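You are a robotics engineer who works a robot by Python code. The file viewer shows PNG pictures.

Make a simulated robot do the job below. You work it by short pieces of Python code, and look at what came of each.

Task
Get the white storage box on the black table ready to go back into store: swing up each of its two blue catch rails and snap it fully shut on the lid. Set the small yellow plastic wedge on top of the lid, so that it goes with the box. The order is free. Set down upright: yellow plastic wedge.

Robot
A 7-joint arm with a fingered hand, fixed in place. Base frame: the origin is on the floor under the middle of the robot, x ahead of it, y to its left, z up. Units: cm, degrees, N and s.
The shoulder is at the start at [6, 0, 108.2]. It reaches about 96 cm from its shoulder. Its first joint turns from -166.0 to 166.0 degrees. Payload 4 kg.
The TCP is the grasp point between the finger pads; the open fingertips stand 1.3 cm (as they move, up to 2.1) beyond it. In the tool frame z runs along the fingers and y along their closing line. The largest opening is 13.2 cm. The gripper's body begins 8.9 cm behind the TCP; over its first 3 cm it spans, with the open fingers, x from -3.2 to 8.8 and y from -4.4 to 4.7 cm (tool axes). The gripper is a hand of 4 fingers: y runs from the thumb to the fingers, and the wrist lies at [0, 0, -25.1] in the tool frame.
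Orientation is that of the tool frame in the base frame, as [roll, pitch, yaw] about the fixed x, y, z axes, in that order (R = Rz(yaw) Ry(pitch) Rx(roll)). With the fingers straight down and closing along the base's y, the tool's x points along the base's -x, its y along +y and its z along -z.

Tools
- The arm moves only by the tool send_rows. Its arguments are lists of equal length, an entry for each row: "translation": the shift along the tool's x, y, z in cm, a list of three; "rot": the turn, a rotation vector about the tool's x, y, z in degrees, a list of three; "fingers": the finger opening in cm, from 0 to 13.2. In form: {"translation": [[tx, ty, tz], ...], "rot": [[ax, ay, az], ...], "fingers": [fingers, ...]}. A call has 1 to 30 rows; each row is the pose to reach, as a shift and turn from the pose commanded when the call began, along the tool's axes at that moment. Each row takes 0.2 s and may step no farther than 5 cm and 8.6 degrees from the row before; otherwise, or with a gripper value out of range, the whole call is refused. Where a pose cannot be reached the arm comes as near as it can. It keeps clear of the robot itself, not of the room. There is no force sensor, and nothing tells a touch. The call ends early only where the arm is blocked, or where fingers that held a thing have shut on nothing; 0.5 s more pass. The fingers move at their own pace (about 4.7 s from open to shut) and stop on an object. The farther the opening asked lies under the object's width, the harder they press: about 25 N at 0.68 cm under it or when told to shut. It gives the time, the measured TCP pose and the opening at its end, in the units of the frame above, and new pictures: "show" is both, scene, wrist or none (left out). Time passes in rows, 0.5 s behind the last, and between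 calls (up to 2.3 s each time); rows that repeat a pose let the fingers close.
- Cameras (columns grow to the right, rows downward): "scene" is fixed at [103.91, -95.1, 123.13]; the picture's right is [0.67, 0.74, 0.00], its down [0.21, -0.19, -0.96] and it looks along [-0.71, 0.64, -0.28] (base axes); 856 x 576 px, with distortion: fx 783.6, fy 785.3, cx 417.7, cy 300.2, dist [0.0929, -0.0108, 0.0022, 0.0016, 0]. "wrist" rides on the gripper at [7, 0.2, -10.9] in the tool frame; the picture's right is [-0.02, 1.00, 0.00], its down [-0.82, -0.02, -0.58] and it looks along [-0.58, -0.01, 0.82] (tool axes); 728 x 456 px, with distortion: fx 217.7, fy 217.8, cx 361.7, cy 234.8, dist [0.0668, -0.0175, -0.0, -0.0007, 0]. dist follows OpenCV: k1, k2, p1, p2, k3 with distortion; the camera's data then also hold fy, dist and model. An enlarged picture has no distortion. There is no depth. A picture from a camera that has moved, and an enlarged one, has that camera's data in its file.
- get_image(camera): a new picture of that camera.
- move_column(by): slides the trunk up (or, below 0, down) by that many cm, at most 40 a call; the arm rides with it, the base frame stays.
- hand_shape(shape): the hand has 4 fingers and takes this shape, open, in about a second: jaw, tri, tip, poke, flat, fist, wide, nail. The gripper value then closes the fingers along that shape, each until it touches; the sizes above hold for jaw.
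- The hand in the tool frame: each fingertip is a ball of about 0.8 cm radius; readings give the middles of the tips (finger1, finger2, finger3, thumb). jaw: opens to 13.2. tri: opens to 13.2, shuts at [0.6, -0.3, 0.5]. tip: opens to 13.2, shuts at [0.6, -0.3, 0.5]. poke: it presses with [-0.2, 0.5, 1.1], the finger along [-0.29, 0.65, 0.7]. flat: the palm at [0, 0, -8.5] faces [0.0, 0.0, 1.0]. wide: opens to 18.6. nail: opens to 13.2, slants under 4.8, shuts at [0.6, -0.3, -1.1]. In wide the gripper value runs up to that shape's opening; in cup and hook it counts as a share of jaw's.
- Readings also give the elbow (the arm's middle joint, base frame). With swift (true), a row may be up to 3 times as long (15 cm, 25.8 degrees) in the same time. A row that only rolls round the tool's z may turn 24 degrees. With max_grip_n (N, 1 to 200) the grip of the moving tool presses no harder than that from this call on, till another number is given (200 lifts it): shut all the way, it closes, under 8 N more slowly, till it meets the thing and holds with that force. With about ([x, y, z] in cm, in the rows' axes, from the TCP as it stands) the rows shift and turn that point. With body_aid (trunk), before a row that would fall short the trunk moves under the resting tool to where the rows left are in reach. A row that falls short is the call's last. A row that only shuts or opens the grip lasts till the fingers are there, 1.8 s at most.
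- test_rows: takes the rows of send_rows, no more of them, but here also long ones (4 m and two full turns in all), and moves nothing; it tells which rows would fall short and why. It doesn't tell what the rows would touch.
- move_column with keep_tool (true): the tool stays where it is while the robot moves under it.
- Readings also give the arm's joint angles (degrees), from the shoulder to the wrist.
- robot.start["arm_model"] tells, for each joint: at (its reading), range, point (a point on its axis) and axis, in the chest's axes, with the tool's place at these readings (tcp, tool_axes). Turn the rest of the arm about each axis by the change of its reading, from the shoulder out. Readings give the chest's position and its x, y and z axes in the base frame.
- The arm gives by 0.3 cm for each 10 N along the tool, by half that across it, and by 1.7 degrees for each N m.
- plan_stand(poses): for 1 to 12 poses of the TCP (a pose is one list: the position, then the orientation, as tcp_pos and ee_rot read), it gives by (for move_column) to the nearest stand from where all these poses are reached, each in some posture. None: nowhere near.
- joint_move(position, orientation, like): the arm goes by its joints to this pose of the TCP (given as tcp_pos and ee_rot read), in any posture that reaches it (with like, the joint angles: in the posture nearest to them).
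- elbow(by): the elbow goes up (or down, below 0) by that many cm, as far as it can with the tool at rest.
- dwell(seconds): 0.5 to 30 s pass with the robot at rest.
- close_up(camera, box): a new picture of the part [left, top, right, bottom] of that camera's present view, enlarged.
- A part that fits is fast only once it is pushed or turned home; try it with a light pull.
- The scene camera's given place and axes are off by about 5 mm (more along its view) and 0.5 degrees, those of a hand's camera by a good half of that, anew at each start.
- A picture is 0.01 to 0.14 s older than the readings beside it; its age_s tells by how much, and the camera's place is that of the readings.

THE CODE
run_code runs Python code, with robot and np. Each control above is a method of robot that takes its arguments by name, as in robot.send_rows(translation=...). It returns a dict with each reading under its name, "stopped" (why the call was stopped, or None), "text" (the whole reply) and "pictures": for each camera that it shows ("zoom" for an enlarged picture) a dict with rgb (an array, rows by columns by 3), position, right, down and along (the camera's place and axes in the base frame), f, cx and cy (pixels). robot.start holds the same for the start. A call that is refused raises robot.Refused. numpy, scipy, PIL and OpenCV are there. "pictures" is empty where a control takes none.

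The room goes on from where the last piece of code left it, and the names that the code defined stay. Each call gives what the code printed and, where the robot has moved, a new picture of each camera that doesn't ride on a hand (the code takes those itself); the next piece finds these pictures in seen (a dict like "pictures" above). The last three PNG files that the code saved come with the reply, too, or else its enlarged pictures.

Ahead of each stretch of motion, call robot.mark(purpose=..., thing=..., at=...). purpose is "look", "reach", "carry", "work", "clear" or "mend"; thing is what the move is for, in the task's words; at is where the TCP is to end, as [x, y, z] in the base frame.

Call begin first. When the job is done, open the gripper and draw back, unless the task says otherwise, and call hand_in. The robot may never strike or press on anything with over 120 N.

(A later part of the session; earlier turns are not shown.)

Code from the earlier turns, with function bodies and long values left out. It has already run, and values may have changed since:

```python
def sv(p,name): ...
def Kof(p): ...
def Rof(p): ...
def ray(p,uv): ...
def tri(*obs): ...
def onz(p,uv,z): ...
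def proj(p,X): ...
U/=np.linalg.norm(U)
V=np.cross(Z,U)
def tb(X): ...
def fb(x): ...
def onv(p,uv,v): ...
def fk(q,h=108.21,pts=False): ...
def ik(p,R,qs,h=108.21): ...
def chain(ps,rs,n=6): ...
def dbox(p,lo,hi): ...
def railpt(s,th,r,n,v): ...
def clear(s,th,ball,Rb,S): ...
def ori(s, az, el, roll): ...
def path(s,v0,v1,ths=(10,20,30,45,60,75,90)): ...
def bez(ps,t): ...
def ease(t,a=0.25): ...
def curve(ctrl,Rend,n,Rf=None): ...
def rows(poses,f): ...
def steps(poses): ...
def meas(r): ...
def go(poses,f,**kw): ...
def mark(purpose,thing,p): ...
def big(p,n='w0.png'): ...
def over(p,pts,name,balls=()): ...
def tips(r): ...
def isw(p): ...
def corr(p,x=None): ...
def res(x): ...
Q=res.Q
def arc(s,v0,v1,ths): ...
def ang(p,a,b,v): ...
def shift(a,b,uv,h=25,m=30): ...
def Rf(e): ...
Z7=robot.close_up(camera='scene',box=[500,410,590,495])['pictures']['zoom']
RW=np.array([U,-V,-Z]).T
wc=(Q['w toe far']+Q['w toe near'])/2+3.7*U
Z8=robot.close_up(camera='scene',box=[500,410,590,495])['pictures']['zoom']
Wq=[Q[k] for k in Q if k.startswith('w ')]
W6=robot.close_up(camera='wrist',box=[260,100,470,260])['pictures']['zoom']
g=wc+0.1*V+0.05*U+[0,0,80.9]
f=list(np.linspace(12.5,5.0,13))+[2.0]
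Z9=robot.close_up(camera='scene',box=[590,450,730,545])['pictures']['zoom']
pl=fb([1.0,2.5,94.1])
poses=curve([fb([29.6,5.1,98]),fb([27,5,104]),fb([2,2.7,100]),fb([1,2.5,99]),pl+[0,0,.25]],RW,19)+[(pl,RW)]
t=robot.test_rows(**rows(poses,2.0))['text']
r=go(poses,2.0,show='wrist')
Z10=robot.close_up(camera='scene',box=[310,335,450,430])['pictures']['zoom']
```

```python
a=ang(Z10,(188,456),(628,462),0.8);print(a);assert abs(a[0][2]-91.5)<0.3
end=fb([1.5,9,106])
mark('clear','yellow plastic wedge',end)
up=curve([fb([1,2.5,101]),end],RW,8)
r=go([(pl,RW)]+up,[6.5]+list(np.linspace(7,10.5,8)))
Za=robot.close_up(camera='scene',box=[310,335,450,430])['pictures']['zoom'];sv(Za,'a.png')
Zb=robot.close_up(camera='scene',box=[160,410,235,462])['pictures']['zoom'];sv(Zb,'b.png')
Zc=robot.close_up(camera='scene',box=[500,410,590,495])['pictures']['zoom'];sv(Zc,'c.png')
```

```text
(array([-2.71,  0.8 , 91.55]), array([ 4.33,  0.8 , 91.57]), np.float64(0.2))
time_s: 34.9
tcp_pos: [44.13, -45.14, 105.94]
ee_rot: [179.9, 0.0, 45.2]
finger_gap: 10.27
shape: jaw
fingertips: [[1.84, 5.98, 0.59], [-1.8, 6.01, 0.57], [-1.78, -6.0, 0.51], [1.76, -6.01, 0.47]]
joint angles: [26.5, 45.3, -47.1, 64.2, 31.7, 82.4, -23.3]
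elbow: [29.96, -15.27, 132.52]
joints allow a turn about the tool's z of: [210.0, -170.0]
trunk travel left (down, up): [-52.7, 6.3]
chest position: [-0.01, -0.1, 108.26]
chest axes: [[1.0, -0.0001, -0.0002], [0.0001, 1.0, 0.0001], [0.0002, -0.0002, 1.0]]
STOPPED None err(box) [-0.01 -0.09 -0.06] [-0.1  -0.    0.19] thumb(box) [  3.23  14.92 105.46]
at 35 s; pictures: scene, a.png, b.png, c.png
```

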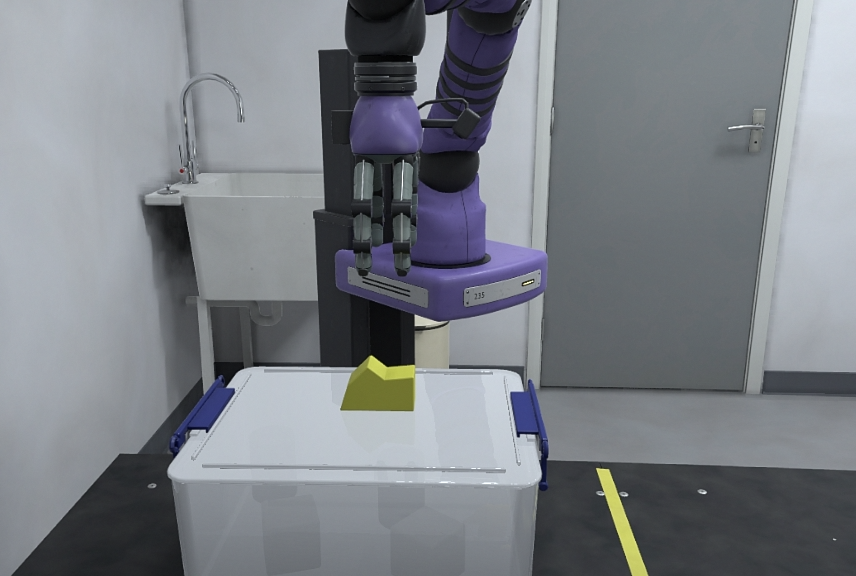

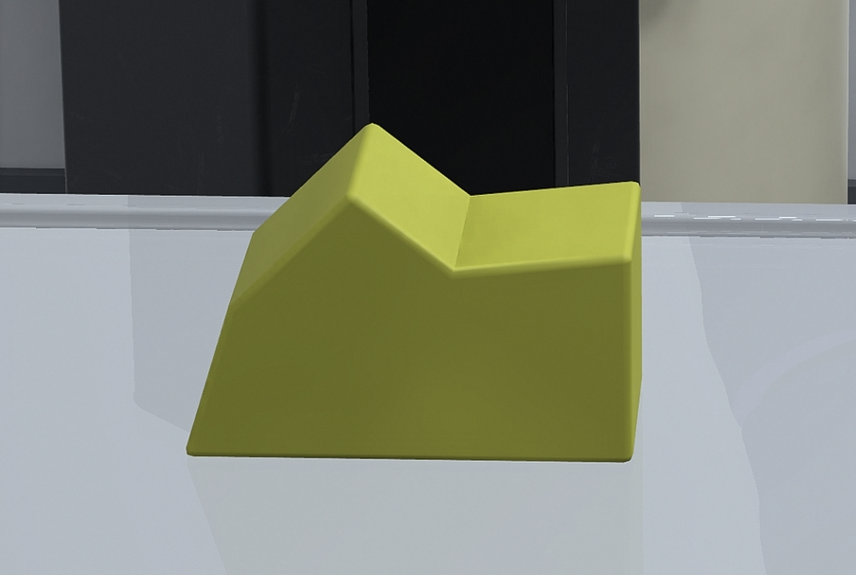

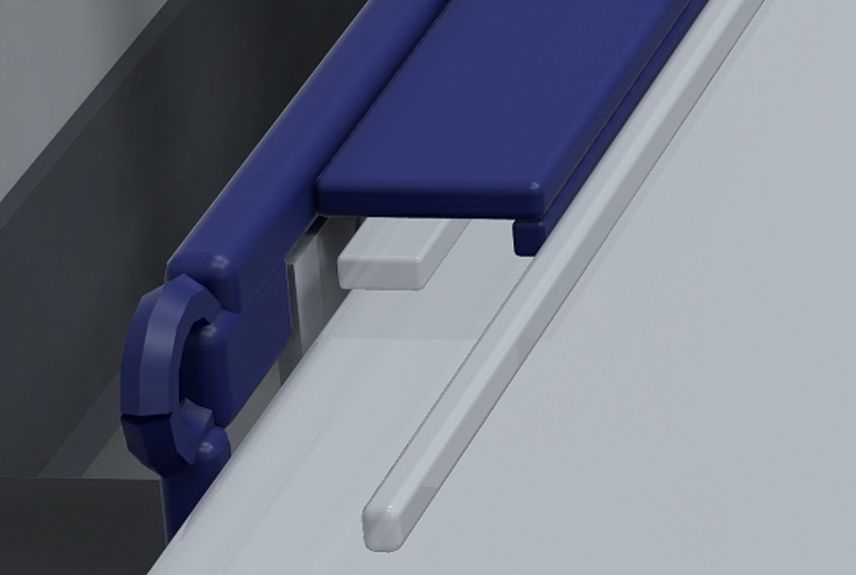

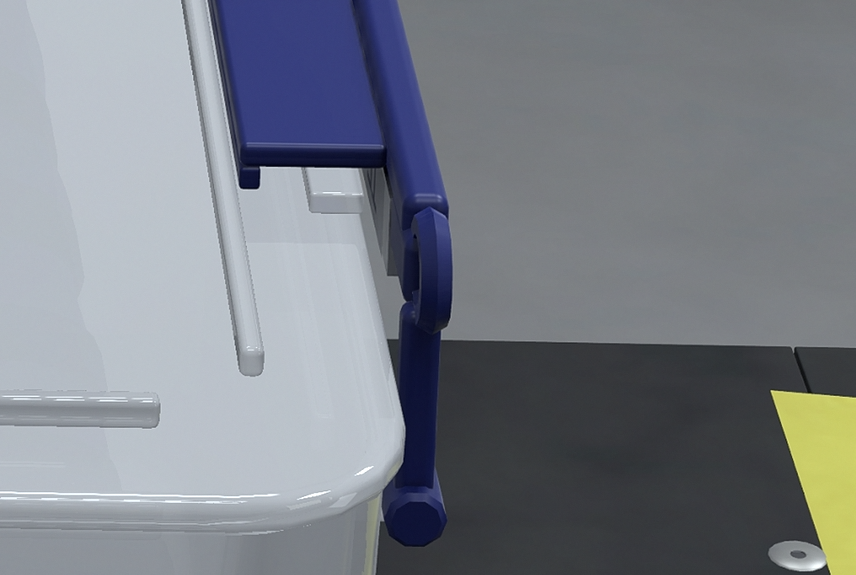

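Request:
hand_in()

```text
Handed in.
```

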